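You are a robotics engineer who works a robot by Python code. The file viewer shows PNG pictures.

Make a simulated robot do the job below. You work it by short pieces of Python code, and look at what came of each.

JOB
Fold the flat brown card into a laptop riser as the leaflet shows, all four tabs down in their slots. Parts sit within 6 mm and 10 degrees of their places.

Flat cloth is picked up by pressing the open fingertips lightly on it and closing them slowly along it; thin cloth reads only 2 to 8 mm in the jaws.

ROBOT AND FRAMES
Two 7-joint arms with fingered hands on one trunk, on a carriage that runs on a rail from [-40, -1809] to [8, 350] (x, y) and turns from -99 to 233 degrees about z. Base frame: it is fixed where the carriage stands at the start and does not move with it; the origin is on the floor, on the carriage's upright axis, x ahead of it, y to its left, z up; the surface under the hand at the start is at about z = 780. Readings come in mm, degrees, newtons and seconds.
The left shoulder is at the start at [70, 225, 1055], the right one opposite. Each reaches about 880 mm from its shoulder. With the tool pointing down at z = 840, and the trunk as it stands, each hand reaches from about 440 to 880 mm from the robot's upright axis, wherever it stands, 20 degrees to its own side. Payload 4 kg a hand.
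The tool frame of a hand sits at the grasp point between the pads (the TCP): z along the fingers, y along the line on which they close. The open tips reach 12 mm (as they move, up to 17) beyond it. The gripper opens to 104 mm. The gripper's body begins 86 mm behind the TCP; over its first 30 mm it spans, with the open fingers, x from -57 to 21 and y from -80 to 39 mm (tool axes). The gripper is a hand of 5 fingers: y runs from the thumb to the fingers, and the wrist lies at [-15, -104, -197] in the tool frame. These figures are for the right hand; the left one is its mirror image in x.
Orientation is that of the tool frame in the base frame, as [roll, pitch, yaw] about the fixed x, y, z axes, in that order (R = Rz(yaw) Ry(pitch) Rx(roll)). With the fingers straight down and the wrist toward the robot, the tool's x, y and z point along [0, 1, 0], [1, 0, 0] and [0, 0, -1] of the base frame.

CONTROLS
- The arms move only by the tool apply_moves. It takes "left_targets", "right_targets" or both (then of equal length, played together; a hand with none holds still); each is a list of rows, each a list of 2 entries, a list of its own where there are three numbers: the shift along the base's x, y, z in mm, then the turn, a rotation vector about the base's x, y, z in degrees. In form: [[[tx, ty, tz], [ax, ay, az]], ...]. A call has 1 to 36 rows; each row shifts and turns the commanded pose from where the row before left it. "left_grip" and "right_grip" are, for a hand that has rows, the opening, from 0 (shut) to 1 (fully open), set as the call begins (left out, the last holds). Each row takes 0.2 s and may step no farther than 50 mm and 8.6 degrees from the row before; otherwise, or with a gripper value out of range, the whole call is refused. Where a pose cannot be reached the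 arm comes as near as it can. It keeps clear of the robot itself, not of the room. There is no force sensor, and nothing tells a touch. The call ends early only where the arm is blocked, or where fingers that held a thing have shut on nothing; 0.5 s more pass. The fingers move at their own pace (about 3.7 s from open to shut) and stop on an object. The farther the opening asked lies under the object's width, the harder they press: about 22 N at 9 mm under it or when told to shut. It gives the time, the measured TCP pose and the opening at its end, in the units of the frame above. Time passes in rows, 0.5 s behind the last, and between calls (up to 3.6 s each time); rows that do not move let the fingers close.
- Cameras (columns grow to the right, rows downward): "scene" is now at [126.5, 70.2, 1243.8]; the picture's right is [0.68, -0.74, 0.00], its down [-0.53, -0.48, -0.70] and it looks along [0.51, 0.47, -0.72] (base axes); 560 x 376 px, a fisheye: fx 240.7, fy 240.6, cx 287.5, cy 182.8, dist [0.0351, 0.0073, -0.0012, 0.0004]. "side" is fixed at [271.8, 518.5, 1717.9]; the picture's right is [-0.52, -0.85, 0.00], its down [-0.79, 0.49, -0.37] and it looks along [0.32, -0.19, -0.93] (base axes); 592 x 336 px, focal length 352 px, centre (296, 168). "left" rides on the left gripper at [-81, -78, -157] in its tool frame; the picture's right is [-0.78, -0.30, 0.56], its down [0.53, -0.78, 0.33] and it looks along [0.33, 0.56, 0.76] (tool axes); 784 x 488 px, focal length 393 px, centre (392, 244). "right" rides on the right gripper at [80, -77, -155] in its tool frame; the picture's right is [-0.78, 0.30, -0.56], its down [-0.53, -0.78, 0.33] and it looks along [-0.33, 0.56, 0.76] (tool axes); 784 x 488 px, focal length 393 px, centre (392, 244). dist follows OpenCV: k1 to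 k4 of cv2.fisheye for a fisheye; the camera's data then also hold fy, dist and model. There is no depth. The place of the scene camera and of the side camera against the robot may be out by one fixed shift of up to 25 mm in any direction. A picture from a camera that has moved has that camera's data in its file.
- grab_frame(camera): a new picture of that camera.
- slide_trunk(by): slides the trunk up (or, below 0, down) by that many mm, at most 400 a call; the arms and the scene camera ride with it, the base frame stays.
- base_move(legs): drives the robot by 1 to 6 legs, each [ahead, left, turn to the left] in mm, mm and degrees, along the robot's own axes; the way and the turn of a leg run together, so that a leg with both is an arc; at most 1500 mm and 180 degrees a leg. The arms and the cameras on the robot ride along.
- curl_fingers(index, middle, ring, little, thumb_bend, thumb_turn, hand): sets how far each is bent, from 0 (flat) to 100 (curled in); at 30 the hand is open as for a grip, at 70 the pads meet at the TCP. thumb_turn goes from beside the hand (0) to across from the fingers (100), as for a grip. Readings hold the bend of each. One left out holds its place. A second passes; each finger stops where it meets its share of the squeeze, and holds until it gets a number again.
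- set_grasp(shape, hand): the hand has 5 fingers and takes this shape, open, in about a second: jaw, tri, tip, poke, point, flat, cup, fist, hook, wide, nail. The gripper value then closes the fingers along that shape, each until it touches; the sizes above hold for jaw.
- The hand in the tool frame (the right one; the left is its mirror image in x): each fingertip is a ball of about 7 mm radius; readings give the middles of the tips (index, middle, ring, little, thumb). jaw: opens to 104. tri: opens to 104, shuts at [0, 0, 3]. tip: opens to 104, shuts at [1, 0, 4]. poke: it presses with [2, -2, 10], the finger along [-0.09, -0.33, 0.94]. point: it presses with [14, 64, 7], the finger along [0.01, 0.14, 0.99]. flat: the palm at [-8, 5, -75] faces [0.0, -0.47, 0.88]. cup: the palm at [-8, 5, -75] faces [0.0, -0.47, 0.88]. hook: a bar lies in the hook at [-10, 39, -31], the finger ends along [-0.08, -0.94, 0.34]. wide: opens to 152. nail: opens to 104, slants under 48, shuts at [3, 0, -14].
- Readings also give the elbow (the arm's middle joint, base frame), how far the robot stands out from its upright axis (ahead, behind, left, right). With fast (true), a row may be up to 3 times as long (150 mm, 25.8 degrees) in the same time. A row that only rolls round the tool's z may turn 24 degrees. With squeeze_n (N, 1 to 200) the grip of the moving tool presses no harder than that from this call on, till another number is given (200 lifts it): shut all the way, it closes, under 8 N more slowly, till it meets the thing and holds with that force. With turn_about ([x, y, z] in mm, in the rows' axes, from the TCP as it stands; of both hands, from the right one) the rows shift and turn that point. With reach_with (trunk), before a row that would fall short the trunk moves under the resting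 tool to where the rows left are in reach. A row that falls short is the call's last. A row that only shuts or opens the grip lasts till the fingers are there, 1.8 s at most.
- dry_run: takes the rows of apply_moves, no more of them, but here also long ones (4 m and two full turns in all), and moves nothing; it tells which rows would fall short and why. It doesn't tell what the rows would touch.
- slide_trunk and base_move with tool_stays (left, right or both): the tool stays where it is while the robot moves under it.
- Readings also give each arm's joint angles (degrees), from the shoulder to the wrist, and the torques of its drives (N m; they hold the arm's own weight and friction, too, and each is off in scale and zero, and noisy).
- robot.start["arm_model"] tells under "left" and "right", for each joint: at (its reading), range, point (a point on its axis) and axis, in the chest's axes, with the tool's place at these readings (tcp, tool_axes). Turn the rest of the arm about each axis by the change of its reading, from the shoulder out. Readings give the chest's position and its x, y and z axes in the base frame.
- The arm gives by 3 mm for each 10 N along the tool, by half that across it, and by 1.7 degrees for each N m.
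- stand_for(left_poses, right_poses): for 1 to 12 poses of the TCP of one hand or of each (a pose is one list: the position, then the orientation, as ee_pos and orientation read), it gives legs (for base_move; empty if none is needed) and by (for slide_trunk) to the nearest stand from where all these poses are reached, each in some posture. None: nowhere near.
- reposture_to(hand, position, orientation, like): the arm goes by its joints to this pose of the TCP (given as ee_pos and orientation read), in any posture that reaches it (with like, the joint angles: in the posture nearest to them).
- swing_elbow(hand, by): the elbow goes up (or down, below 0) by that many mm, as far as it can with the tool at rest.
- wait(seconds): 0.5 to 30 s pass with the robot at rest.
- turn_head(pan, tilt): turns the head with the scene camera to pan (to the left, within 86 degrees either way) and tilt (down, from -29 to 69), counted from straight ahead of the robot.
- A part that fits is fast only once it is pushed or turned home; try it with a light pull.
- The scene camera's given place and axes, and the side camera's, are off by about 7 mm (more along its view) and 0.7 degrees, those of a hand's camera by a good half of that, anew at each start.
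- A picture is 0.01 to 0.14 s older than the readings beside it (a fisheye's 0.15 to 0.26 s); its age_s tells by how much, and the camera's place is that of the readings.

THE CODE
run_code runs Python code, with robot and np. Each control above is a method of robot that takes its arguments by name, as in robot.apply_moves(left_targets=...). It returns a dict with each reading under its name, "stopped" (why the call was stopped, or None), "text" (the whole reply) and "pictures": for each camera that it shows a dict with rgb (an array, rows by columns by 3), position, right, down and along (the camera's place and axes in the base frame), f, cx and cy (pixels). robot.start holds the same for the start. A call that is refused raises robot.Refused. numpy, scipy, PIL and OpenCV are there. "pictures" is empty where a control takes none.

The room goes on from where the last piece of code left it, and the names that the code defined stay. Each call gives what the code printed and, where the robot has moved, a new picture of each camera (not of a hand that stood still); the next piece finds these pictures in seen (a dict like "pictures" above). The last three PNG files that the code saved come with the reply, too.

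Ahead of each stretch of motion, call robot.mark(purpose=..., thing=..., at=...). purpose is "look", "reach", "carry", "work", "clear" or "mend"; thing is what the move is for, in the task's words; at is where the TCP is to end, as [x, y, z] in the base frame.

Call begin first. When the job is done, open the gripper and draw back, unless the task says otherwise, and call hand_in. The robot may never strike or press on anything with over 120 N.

Request:
begin()

```text
The code runs in /workdir/runs/start0.
clock: 0.0
left_ee_pos: [374.7, 499.9, 1038.1]
left_orientation: [-179.9, 0.1, 90.1]
left_finger_gap: 103.8
left_shape: jaw
left_bend: [30.0, 30.0, 30.0, 30.0, 30.0, 97.0]
left_fingertips: [[-6.5, 58.2, 2.9], [11.1, 59.1, 4.1], [28.5, 59.9, 0.4], [43.0, 57.1, -19.8], [-0.8, -59.8, 1.8]]
left_joint angles: [-2.9, 75.1, 53.7, 113.4, 84.3, -106.1, 11.6]
left_joint torques: [4.36, 14.51, 4.14, 0.1, 0.12, 0.59, 0.08]
left_elbow: [78.2, 558.7, 981.9]
right_ee_pos: [625.1, 12.6, 1102.0]
right_orientation: [180.0, 0.1, 90.0]
right_finger_gap: 103.5
right_shape: jaw
right_bend: [30.0, 30.0, 30.0, 30.0, 30.0, 97.0]
right_fingertips: [[5.9, 58.2, 2.7], [-10.7, 58.6, 4.5], [-28.7, 58.3, 0.0], [-43.4, 56.6, -18.6], [0.3, -59.0, 2.0]]
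right_joint angles: [110.2, 10.2, -76.4, 71.6, -109.1, 94.4, -121.3]
right_joint torques: [17.41, 0.88, 6.68, -0.62, -0.72, -0.51, -0.03]
right_elbow: [386.5, -269.0, 1177.2]
trunk travel left (down, up): [-550.0, 390.0]
robot x, y, heading: [-1.9, 2.2, -0.0]
stands out: [701.0, 228.0, 620.0, 2032.0]
chest position: [0.1, -0.2, 1055.2]
chest axes: [[1.0, 0.0, 0.0], [0.0, 1.0, 0.0], [0.0, 0.0, 1.0]]
head pan, tilt: [42.5, 45.8]
at 0 s; pictures: scene, right, left, side
```

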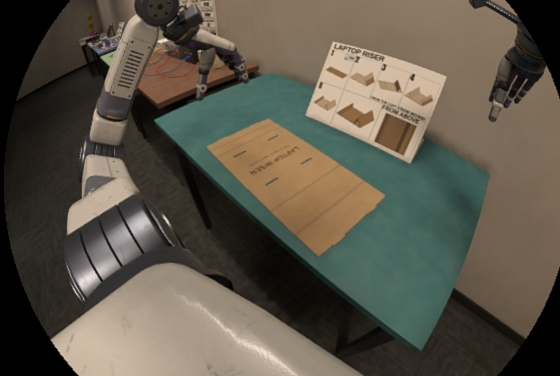

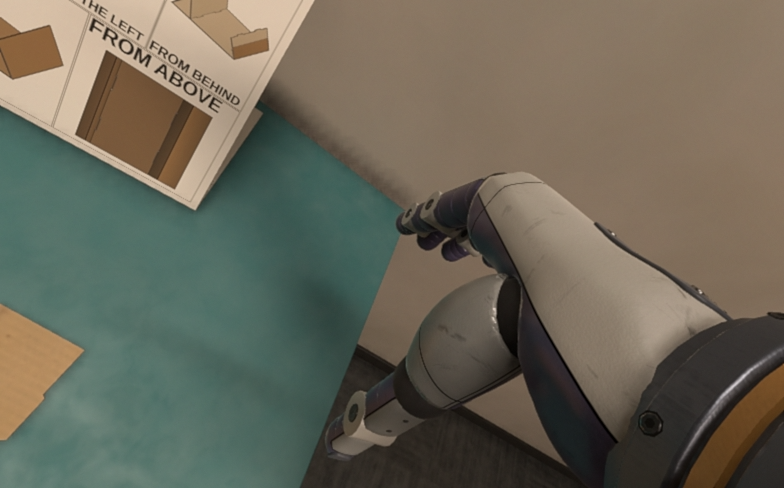

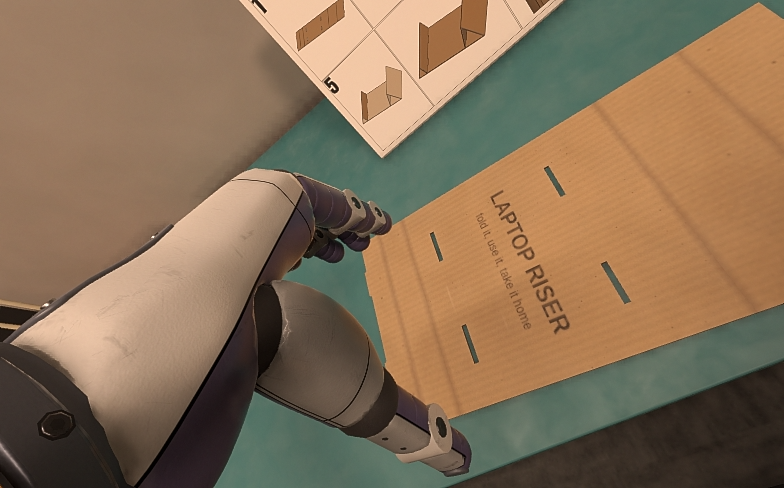

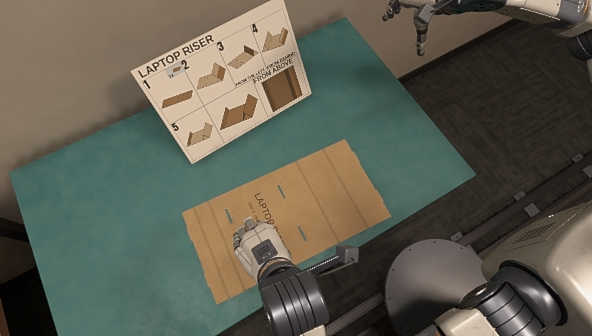

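```python
from PIL import Image
import cv2, os, json
print(os.getcwd())
S=robot.start
print(S.keys())
for k,v in S['pictures'].items():
    print(k,{a:b for a,b in v.items() if a!='rgb'})
    Image.fromarray(v['rgb']).save(f'start_{k}.png')
print(S['arm_model'])
def crop(img,box,s,name):
    im=Image.fromarray(img).crop(box); im=im.resize((int(im.width*s),int(im.height*s)),Image.BICUBIC); im.save(name)
P=S['pictures']
crop(P['side']['rgb'],(120,0,320,170),6,'a.png')
crop(P['scene']['rgb'],(295,30,455,170),7,'b.png')
crop(P['left']['rgb'],(240,0,580,170),4,'c.png')
```

```text
/workdir/runs/start0
dict_keys(['stopped', 'text', 'clock', 'left_ee_pos', 'left_orientation', 'left_finger_gap', 'left_shape', 'left_bend', 'left_fingertips', 'left_joint angles', 'left_joint torques', 'left_elbow', 'right_ee_pos', 'right_orientation', 'right_finger_gap', 'right_shape', 'right_bend', 'right_fingertips', 'right_joint angles', 'right_joint torques', 'right_elbow', 'trunk travel left (down, up)', 'robot x, y, heading', 'stands out', 'chest position', 'chest axes', 'head pan, tilt', 'pictures', 'arm_model'])
scene {'position': array([ 126.5,   70.2, 1243.8]), 'right': array([ 0.6761, -0.7368,  0.    ]), 'down': array([-0.5284, -0.4849, -0.6969]), 'along': array([ 0.5134,  0.4712, -0.7172]), 'f': 240.7, 'cx': 287.5, 'cy': 182.8, 'fy': 240.6, 'dist': array([ 0.0351,  0.0073, -0.0012,  0.0004]), 'model': 'fisheye', 'age_s': 0.171}
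right {'position': array([ 548.7,   94.1, 1256.9]), 'right': array([ 0.2961, -0.7765,  0.5562]), 'down': array([-0.7761, -0.535 , -0.3337]), 'along': array([ 0.5567, -0.3329, -0.7611]), 'f': 392.8, 'cx': 392.0, 'cy': 244.0, 'age_s': 0.043}
left {'position': array([ 295.9,  419.3, 1195.8]), 'right': array([-0.2955, -0.7767, -0.5563]), 'down': array([-0.7773,  0.534 , -0.3327]), 'along': array([ 0.5555,  0.334 , -0.7615]), 'f': 392.8, 'cx': 392.0, 'cy': 244.0, 'age_s': 0.042}
side {'position': array([ 271.8,  518.5, 1717.9]), 'right': array([-0.5242, -0.8516,  0.    ]), 'down': array([-0.7907,  0.4867, -0.3713]), 'along': array([ 0.3162, -0.1946, -0.9285]), 'f': 351.7, 'cx': 296.0, 'cy': 168.0, 'age_s': 0.042}
{'left': {'at': [-2.9, 75.1, 53.66, 113.36, 84.35, -106.11, 11.59], 'range': [[-66.0, 170.0], [-23.0, 147.0], [-147.0, 147.0], [2.0, 144.0], [-164.0, 164.0], [-115.0, 115.0], [-172.0, 172.0]], 'point': [[70.0, 155.0, 0.0], [70.0, 225.0, 0.0], [68.7, 323.6, -26.2], [78.2, 557.7, -72.3], [142.8, 557.3, 9.6], [270.0, 515.3, 181.0], [303.1, 515.3, 137.1]], 'axis': [[0.0, -1.0, 0.0], [0.9987, 0.0, -0.0506], [0.013, -0.9664, 0.2567], [0.7755, -0.1523, -0.6127], [-0.5846, 0.193, -0.788], [-0.1608, -0.9796, -0.1207], [-0.6018, 0.0004, 0.7986]], 'slides': [False, False, False, False, False, False, False], 'tcp': [374.5, 500.3, -16.2], 'tool_axes': [[0.0003, 1.0, -0.0003], [1.0, -0.0003, 0.0], [0.0, -0.0003, -1.0]]}, 'right': {'at': [110.17, 10.18, -76.44, 71.63, -109.06, 94.35, -121.25], 'range': [[-66.0, 170.0], [-23.0, 147.0], [-147.0, 147.0], [2.0, 144.0], [-164.0, 164.0], [-115.0, 115.0], [-172.0, 172.0]], 'point': [[70.0, -155.0, 0.0], [70.0, -225.0, 0.0], [164.2, -243.0, 34.6], [385.7, -265.9, 121.0], [440.4, -188.0, 163.7], [520.3, -2.5, 244.7], [553.4, -2.5, 200.7]],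 'axis': [[0.0, -1.0, 0.0], [0.3448, 0.0, -0.9387], [0.9239, -0.1767, 0.3394], [-0.374, -0.2307, 0.8983], [0.3675, 0.8524, 0.3719], [-0.6827, 0.5188, -0.5145], [0.6018, 0.0, -0.7986]], 'slides': [False, False, False, False, False, False, False], 'tcp': [624.8, 12.5, 47.4], 'tool_axes': [[0.0, 1.0, 0.0], [1.0, 0.0, 0.0], [0.0, 0.0, -1.0]]}}
at 0 s; pictures: a.png, b.png, c.png
```

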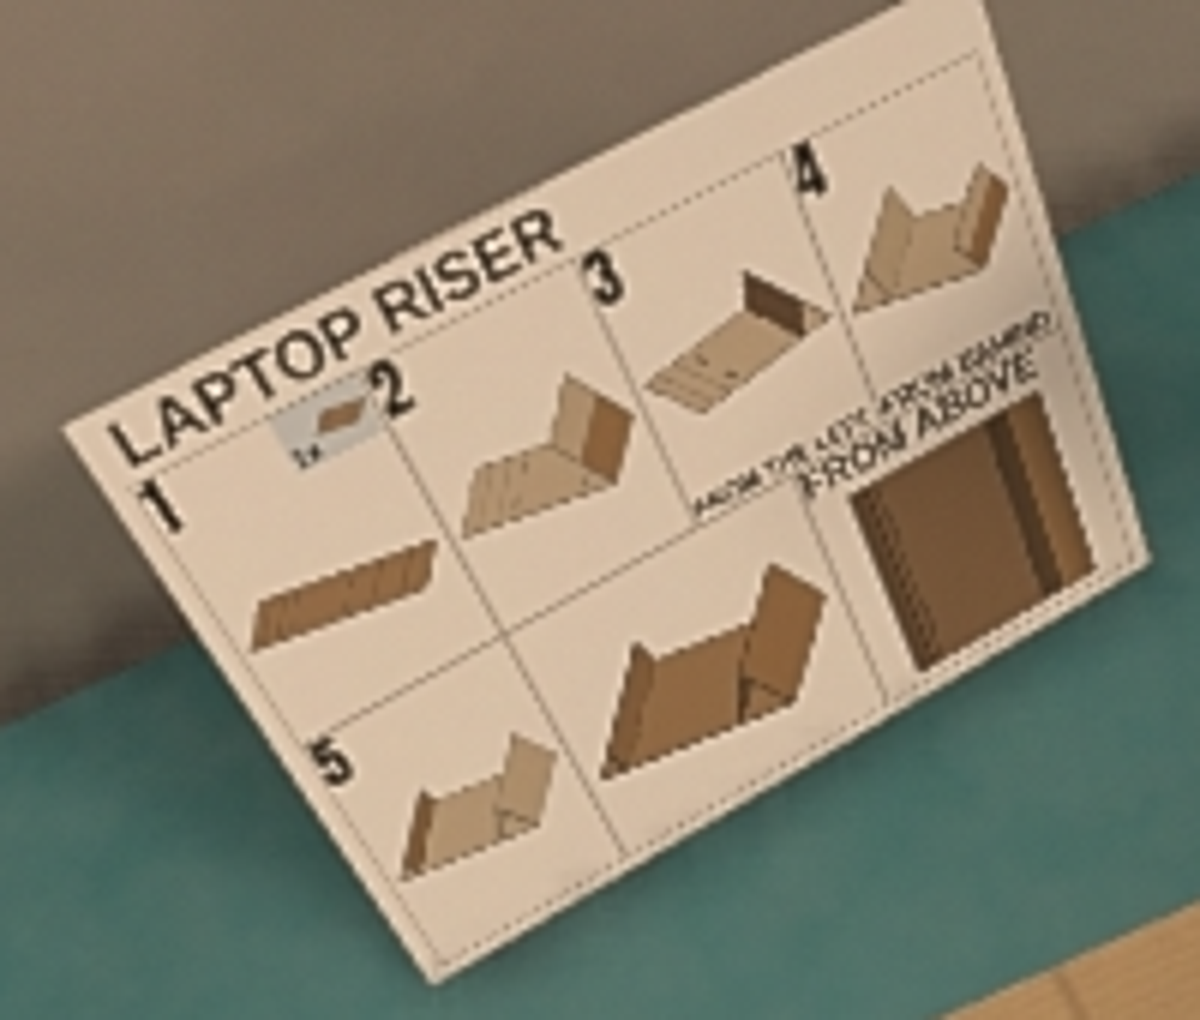

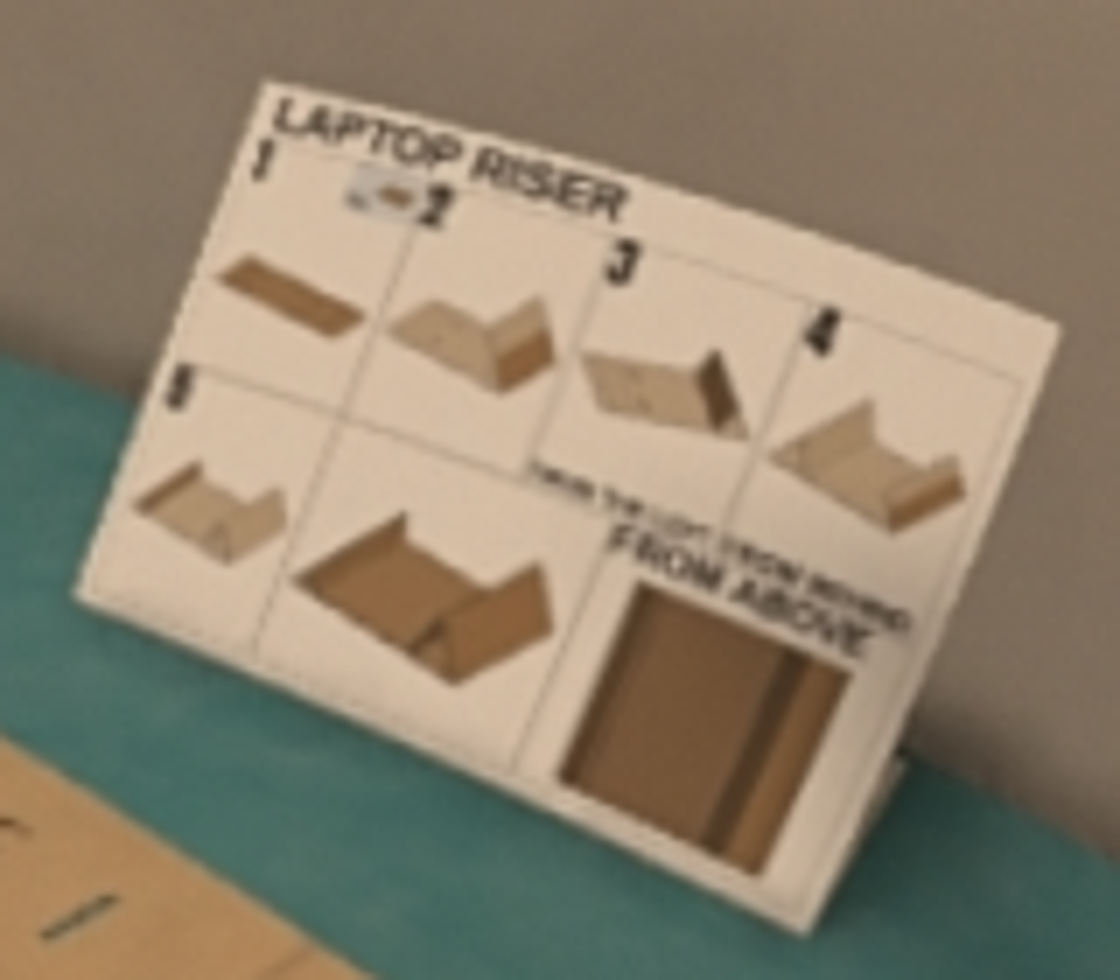

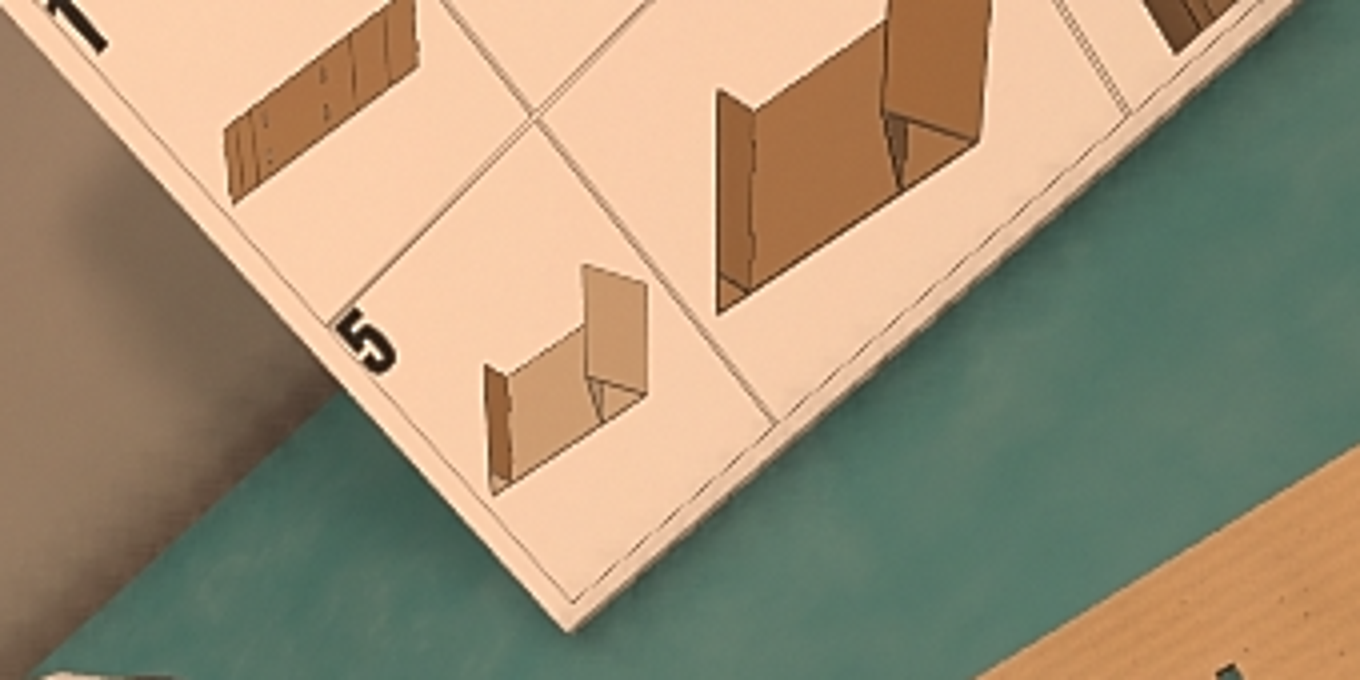

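```python
from scipy.spatial.transform import Rotation as Rot
def proj(c,X):
    X=np.asarray(X,float); d=X-c['position']
    x=d@c['right']; y=d@c['down']; z=d@c['along']
    if c.get('model')=='fisheye':
        r=np.hypot(x,y); th=np.arctan2(r,z); k=c['dist']
        td=th*(1+k[0]*th**2+k[1]*th**4+k[2]*th**6+k[3]*th**8)
        s=td/np.maximum(r,1e-9)
        return np.stack([c['cx']+c['f']*x*s,c['cy']+c['fy']*y*s],-1)
    z=np.where(z>1,z,np.nan)
    return np.stack([c['cx']+c['f']*x/z,c['cy']+c['f']*y/z],-1)
def ray(c,uv):
    u,v=uv
    if c.get('model')=='fisheye':
        a=(u-c['cx'])/c['f']; b=(v-c['cy'])/c['fy']; td=np.hypot(a,b); k=c['dist']; th=td
        for i in range(30): th=td/(1+k[0]*th**2+k[1]*th**4+k[2]*th**6+k[3]*th**8)
        d=np.sin(th)*(a*c['right']+b*c['down'])/max(td,1e-9)+np.cos(th)*c['along']
    else:
        d=(u-c['cx'])/c['f']*c['right']+(v-c['cy'])/c['f']*c['down']+c['along']
    return d/np.linalg.norm(d)
def onz(c,uv,z=780):
    d=ray(c,uv); return c['position']+d*(z-c['position'][2])/d[2]
def tri(obs):
    A=np.zeros((3,3));b=np.zeros(3)
    for c,uv in obs:
        d=ray(c,uv);M=np.eye(3)-np.outer(d,d);A+=M;b+=M@c['position']
    X=np.linalg.solve(A,b)
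    return X,[float(np.linalg.norm(np.cross(X-c['position'],ray(c,uv)))) for c,uv in obs]
def top(c,x0,x1,y0,y1,z=782,s=2,grid=50):
    # picture: up = +x, left = +y
    xs=np.arange(x1,x0,-1/s); ys=np.arange(y1,y0,-1/s)
    Y,X=np.meshgrid(ys,xs)
    uv=proj(c,np.stack([X,Y,np.full_like(X,z)],-1)).astype(np.float32)
    uv=np.nan_to_num(uv,nan=-10)
    im=cv2.remap(c['rgb'],uv[...,0]-0.5,uv[...,1]-0.5,cv2.INTER_CUBIC)
    if grid:
        for x in range(int(np.ceil(x0/grid))*grid,int(x1),grid):
            for y in range(int(np.ceil(y0/grid))*grid,int(y1),grid):
                cv2.drawMarker(im,(int((y1-y)*s),int((x1-x)*s)),(255,255,255),cv2.MARKER_CROSS,7,1)
            cv2.putText(im,str(x),(2,int((x1-x)*s)),0,0.45,(255,255,0),1)
        for y in range(int(np.ceil(y0/grid))*grid,int(y1),grid):
            cv2.putText(im,str(y),(int((y1-y)*s)-12,12),0,0.45,(255,255,0),1)
    return im
for k in ['side','left','scene']:
    Image.fromarray(top(P[k],200,750,50,800,s=1.8)).save(f't_{k}.png')
```

```text
at 0 s; pictures: t_side.png, t_left.png, t_scene.png
```

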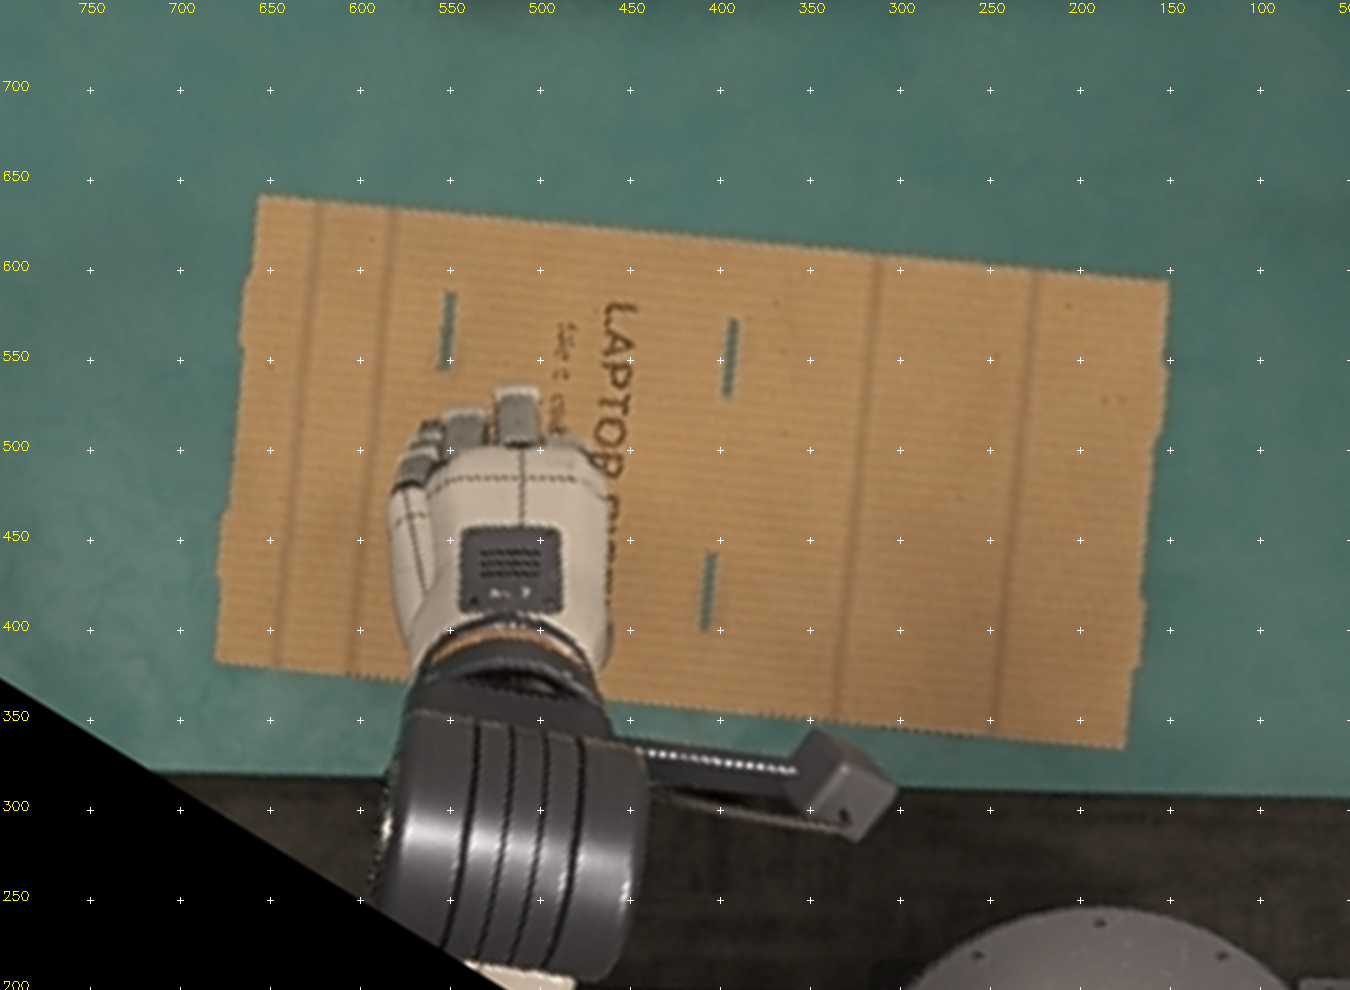

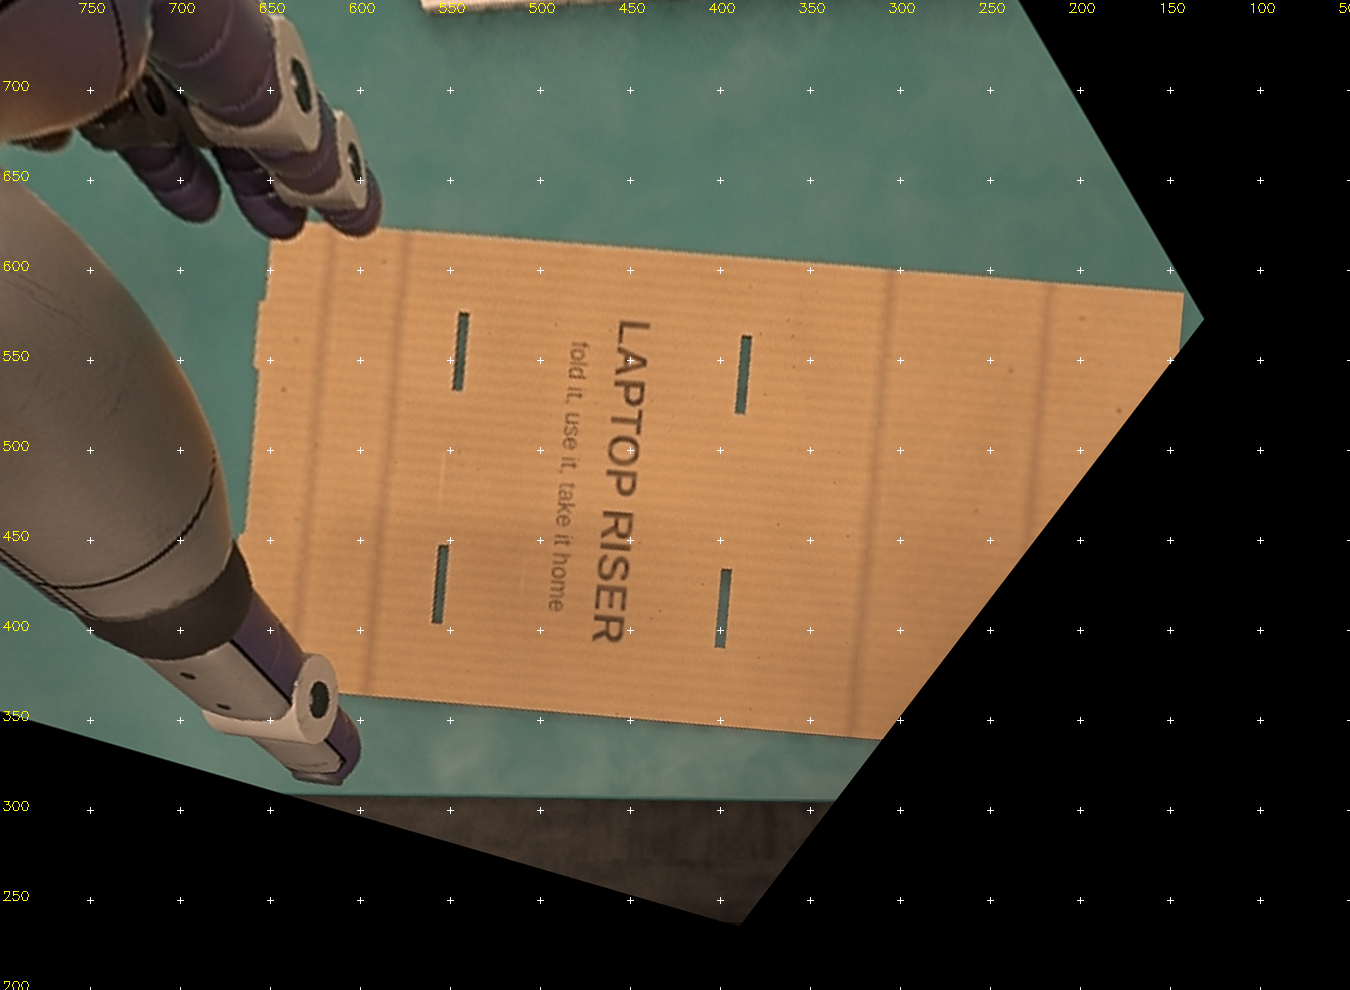

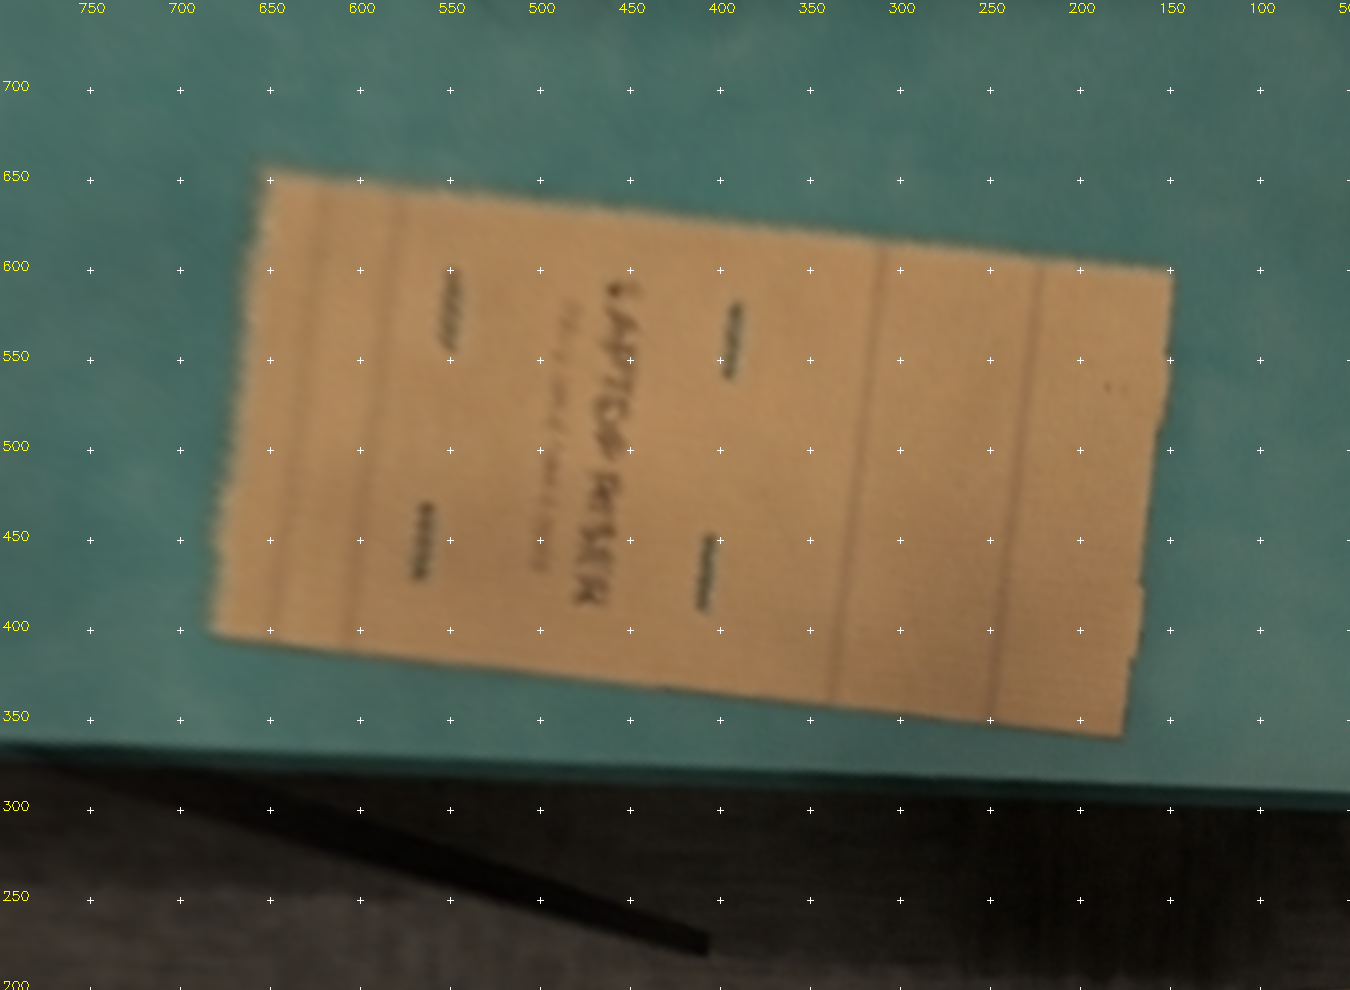

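```python
def avg(cam,n=6):
    L=[robot.grab_frame(camera=cam)['pictures'][cam] for i in range(n)]
    c=dict(L[-1]); c['rgb']=np.clip(np.mean([l['rgb'].astype(float) for l in L],0)+0.5,0,255).astype(np.uint8); return c
A0={k:avg(k,4) for k in P}
# leaflet corners
sd={'TL':(120+64/6,427/6),'BL':(120+435/6,985/6),'BR':(120+1151/6,561/6)}
sc={'TL':(295+265/7,30+80/7),'BL':(295+74/7,30+597/7),'BR':(295+806/7,30+938/7),'TR':(295+1062/7,30+325/7)}
LC={k:tri([(P['side'],sd[k]),(P['scene'],sc[k])]) for k in sd}
print(LC)
print(onz(P['left'],(240+569/4,632/4)),onz(P['right'],(195,210)))
TL,BL,BR=[LC[k][0] for k in ['TL','BL','BR']]
def planeview(c,O,U,V,w,h):
    a,b=np.meshgrid(np.linspace(-.05,1.05,w),np.linspace(-.05,1.05,h))
    X=O+a[...,None]*U+b[...,None]*V
    uv=np.nan_to_num(proj(c,X),nan=-10).astype(np.float32)
    return cv2.remap(c['rgb'],uv[...,0]-.5,uv[...,1]-.5,cv2.INTER_LANCZOS4)
Image.fromarray(planeview(A0['side'],TL,BR-BL,BL-TL,1500,1050)).save('a.png')
Image.fromarray(planeview(A0['left'],TL,BR-BL,BL-TL,1500,1050)).save('b.png')
Image.fromarray(planeview(A0['right'],TL,BR-BL,BL-TL,1500,1050)).save('c.png')
```

```text
{'TL': (array([ 916.06574773,  573.91142854, 1041.08922997]), [5.132648667274772, 5.132648667274566]), 'BL': (array([761.48479103, 566.66711488, 782.1348801 ]), [5.325961413469906, 5.325961413469758]), 'BR': (array([781.47366458, 145.35279211, 779.66217052]), [2.334064028636486, 2.334064028636558])}
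[747.53923277 564.9329751  780.        ] [772.90326351 142.60504812 780.        ]
at 0 s; pictures: a.png, b.png, c.png
```

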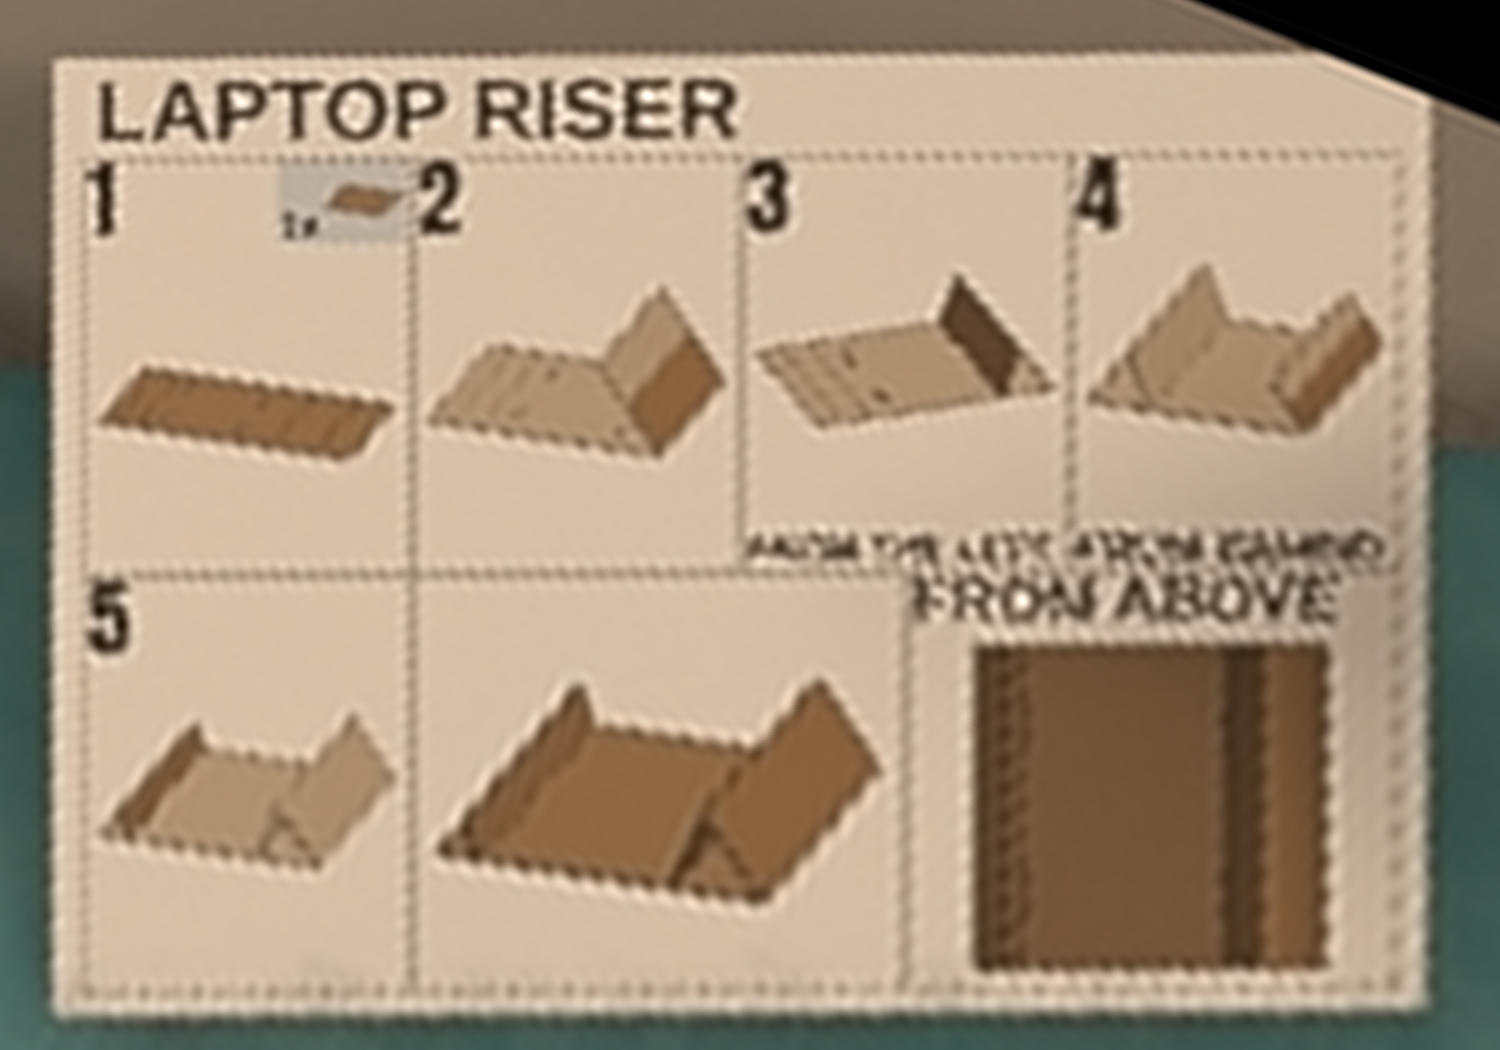

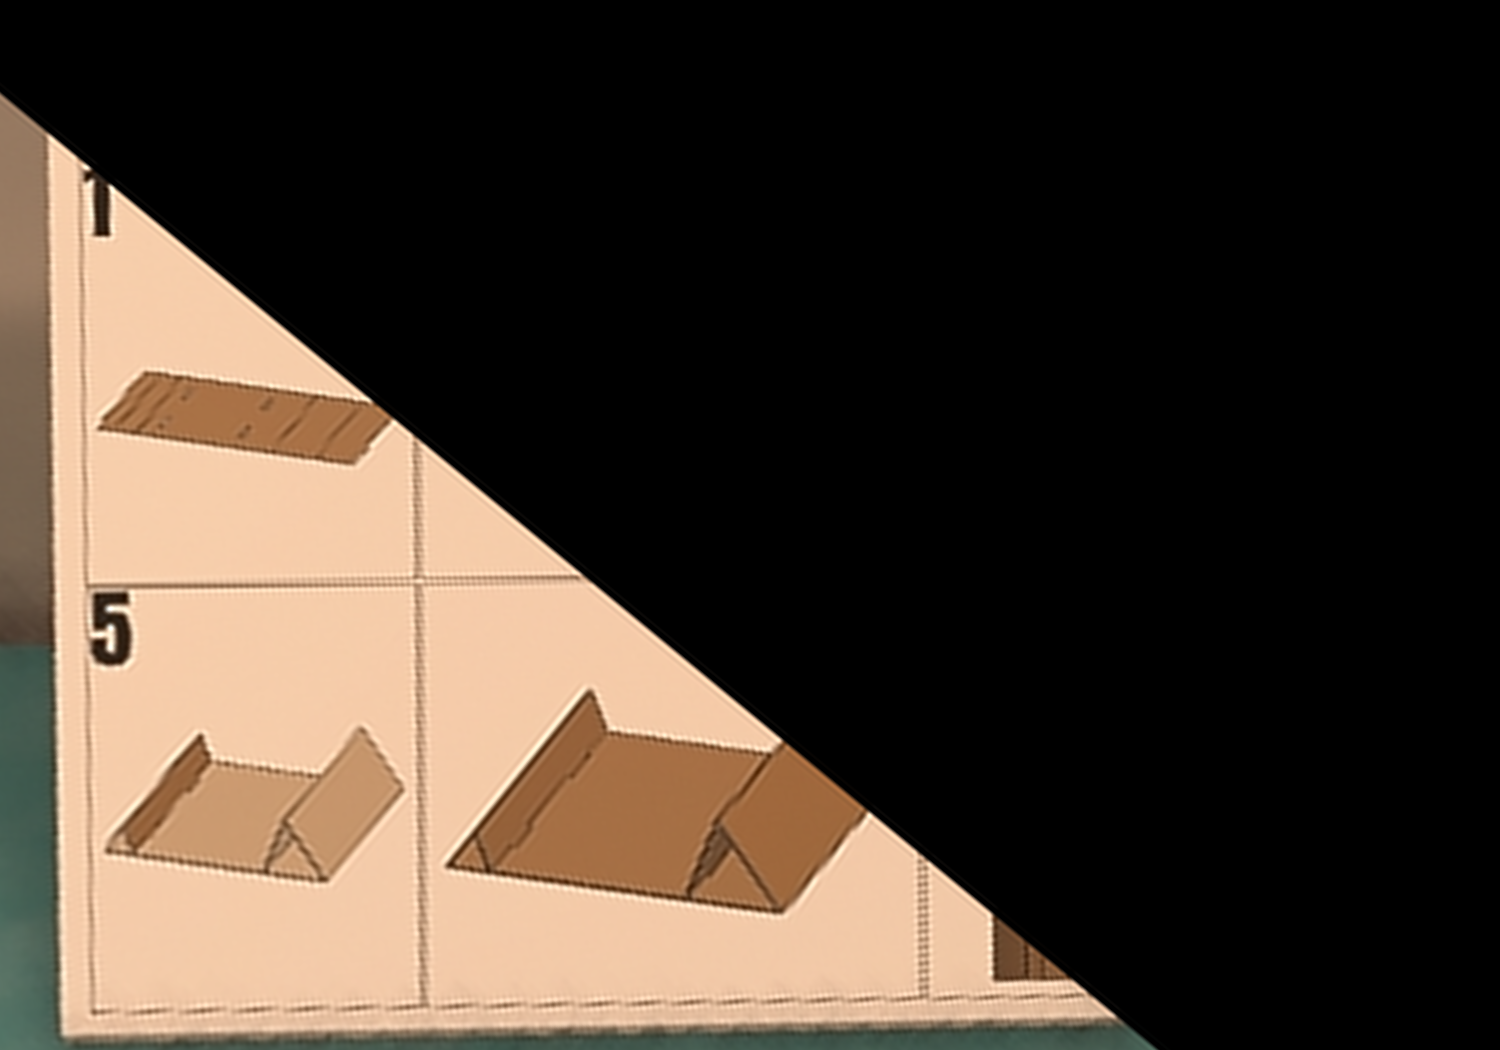

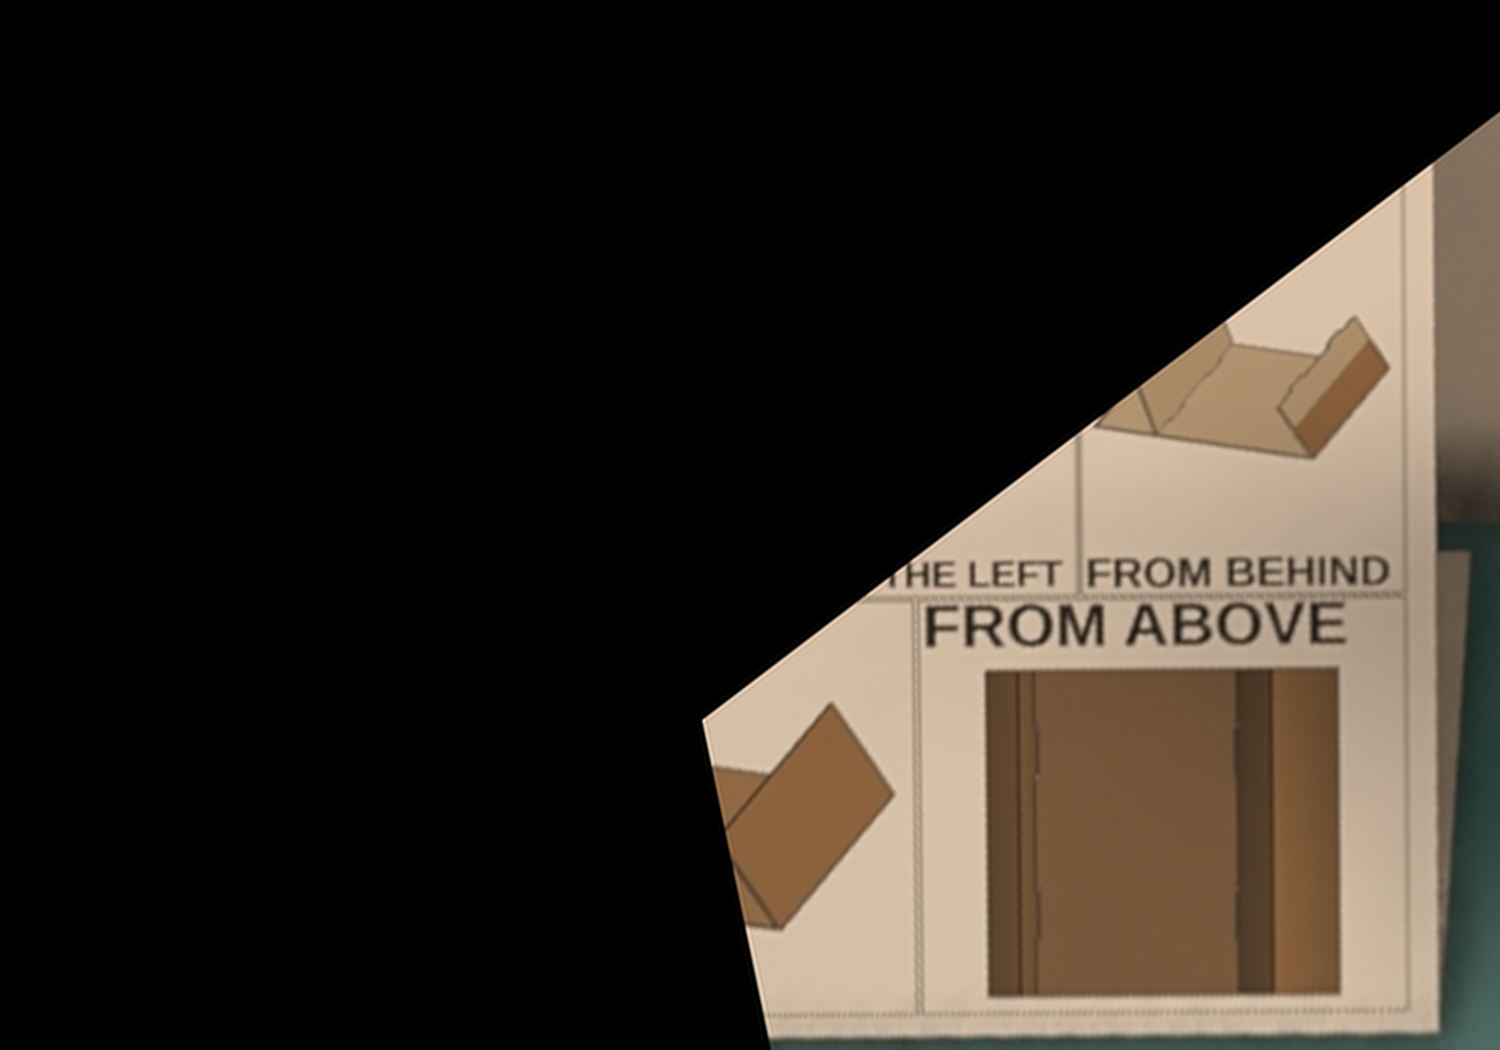

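```python
def mosaic(items,name,cols=2):
    ims=[]
    for img,box,s in items:
        im=Image.fromarray(img).crop(box); ims.append(im.resize((int(im.width*s),int(im.height*s)),Image.BICUBIC))
    w=max(i.width for i in ims);h=max(i.height for i in ims);rows=(len(ims)+cols-1)//cols
    M=Image.new('RGB',(w*cols,h*rows))
    for i,im in enumerate(ims): M.paste(im,((i%cols)*w,(i//cols)*h))
    M.save(name)
def gam(img,g=0.6): return (255*(img/255.)**g).astype(np.uint8)
mosaic([(gam(A0['left']['rgb']),(300,175,410,275),6),(gam(A0['left']['rgb']),(380,388,490,488),6),(gam(A0['right']['rgb']),(385,170,495,270),6),(gam(A0['right']['rgb']),(310,375,420,475),6)],'a.png')
mosaic([(A0['right']['rgb'],(0,290,110,450),6),(A0['left']['rgb'],(530,150,640,310),6)],'b.png')
mosaic([(gam(A0['scene']['rgb']),(440,0,560,130),6),(gam(A0['scene']['rgb']),(140,0,260,130),6)],'c.png')
```

```text
at 0 s; pictures: a.png, b.png, c.png
```

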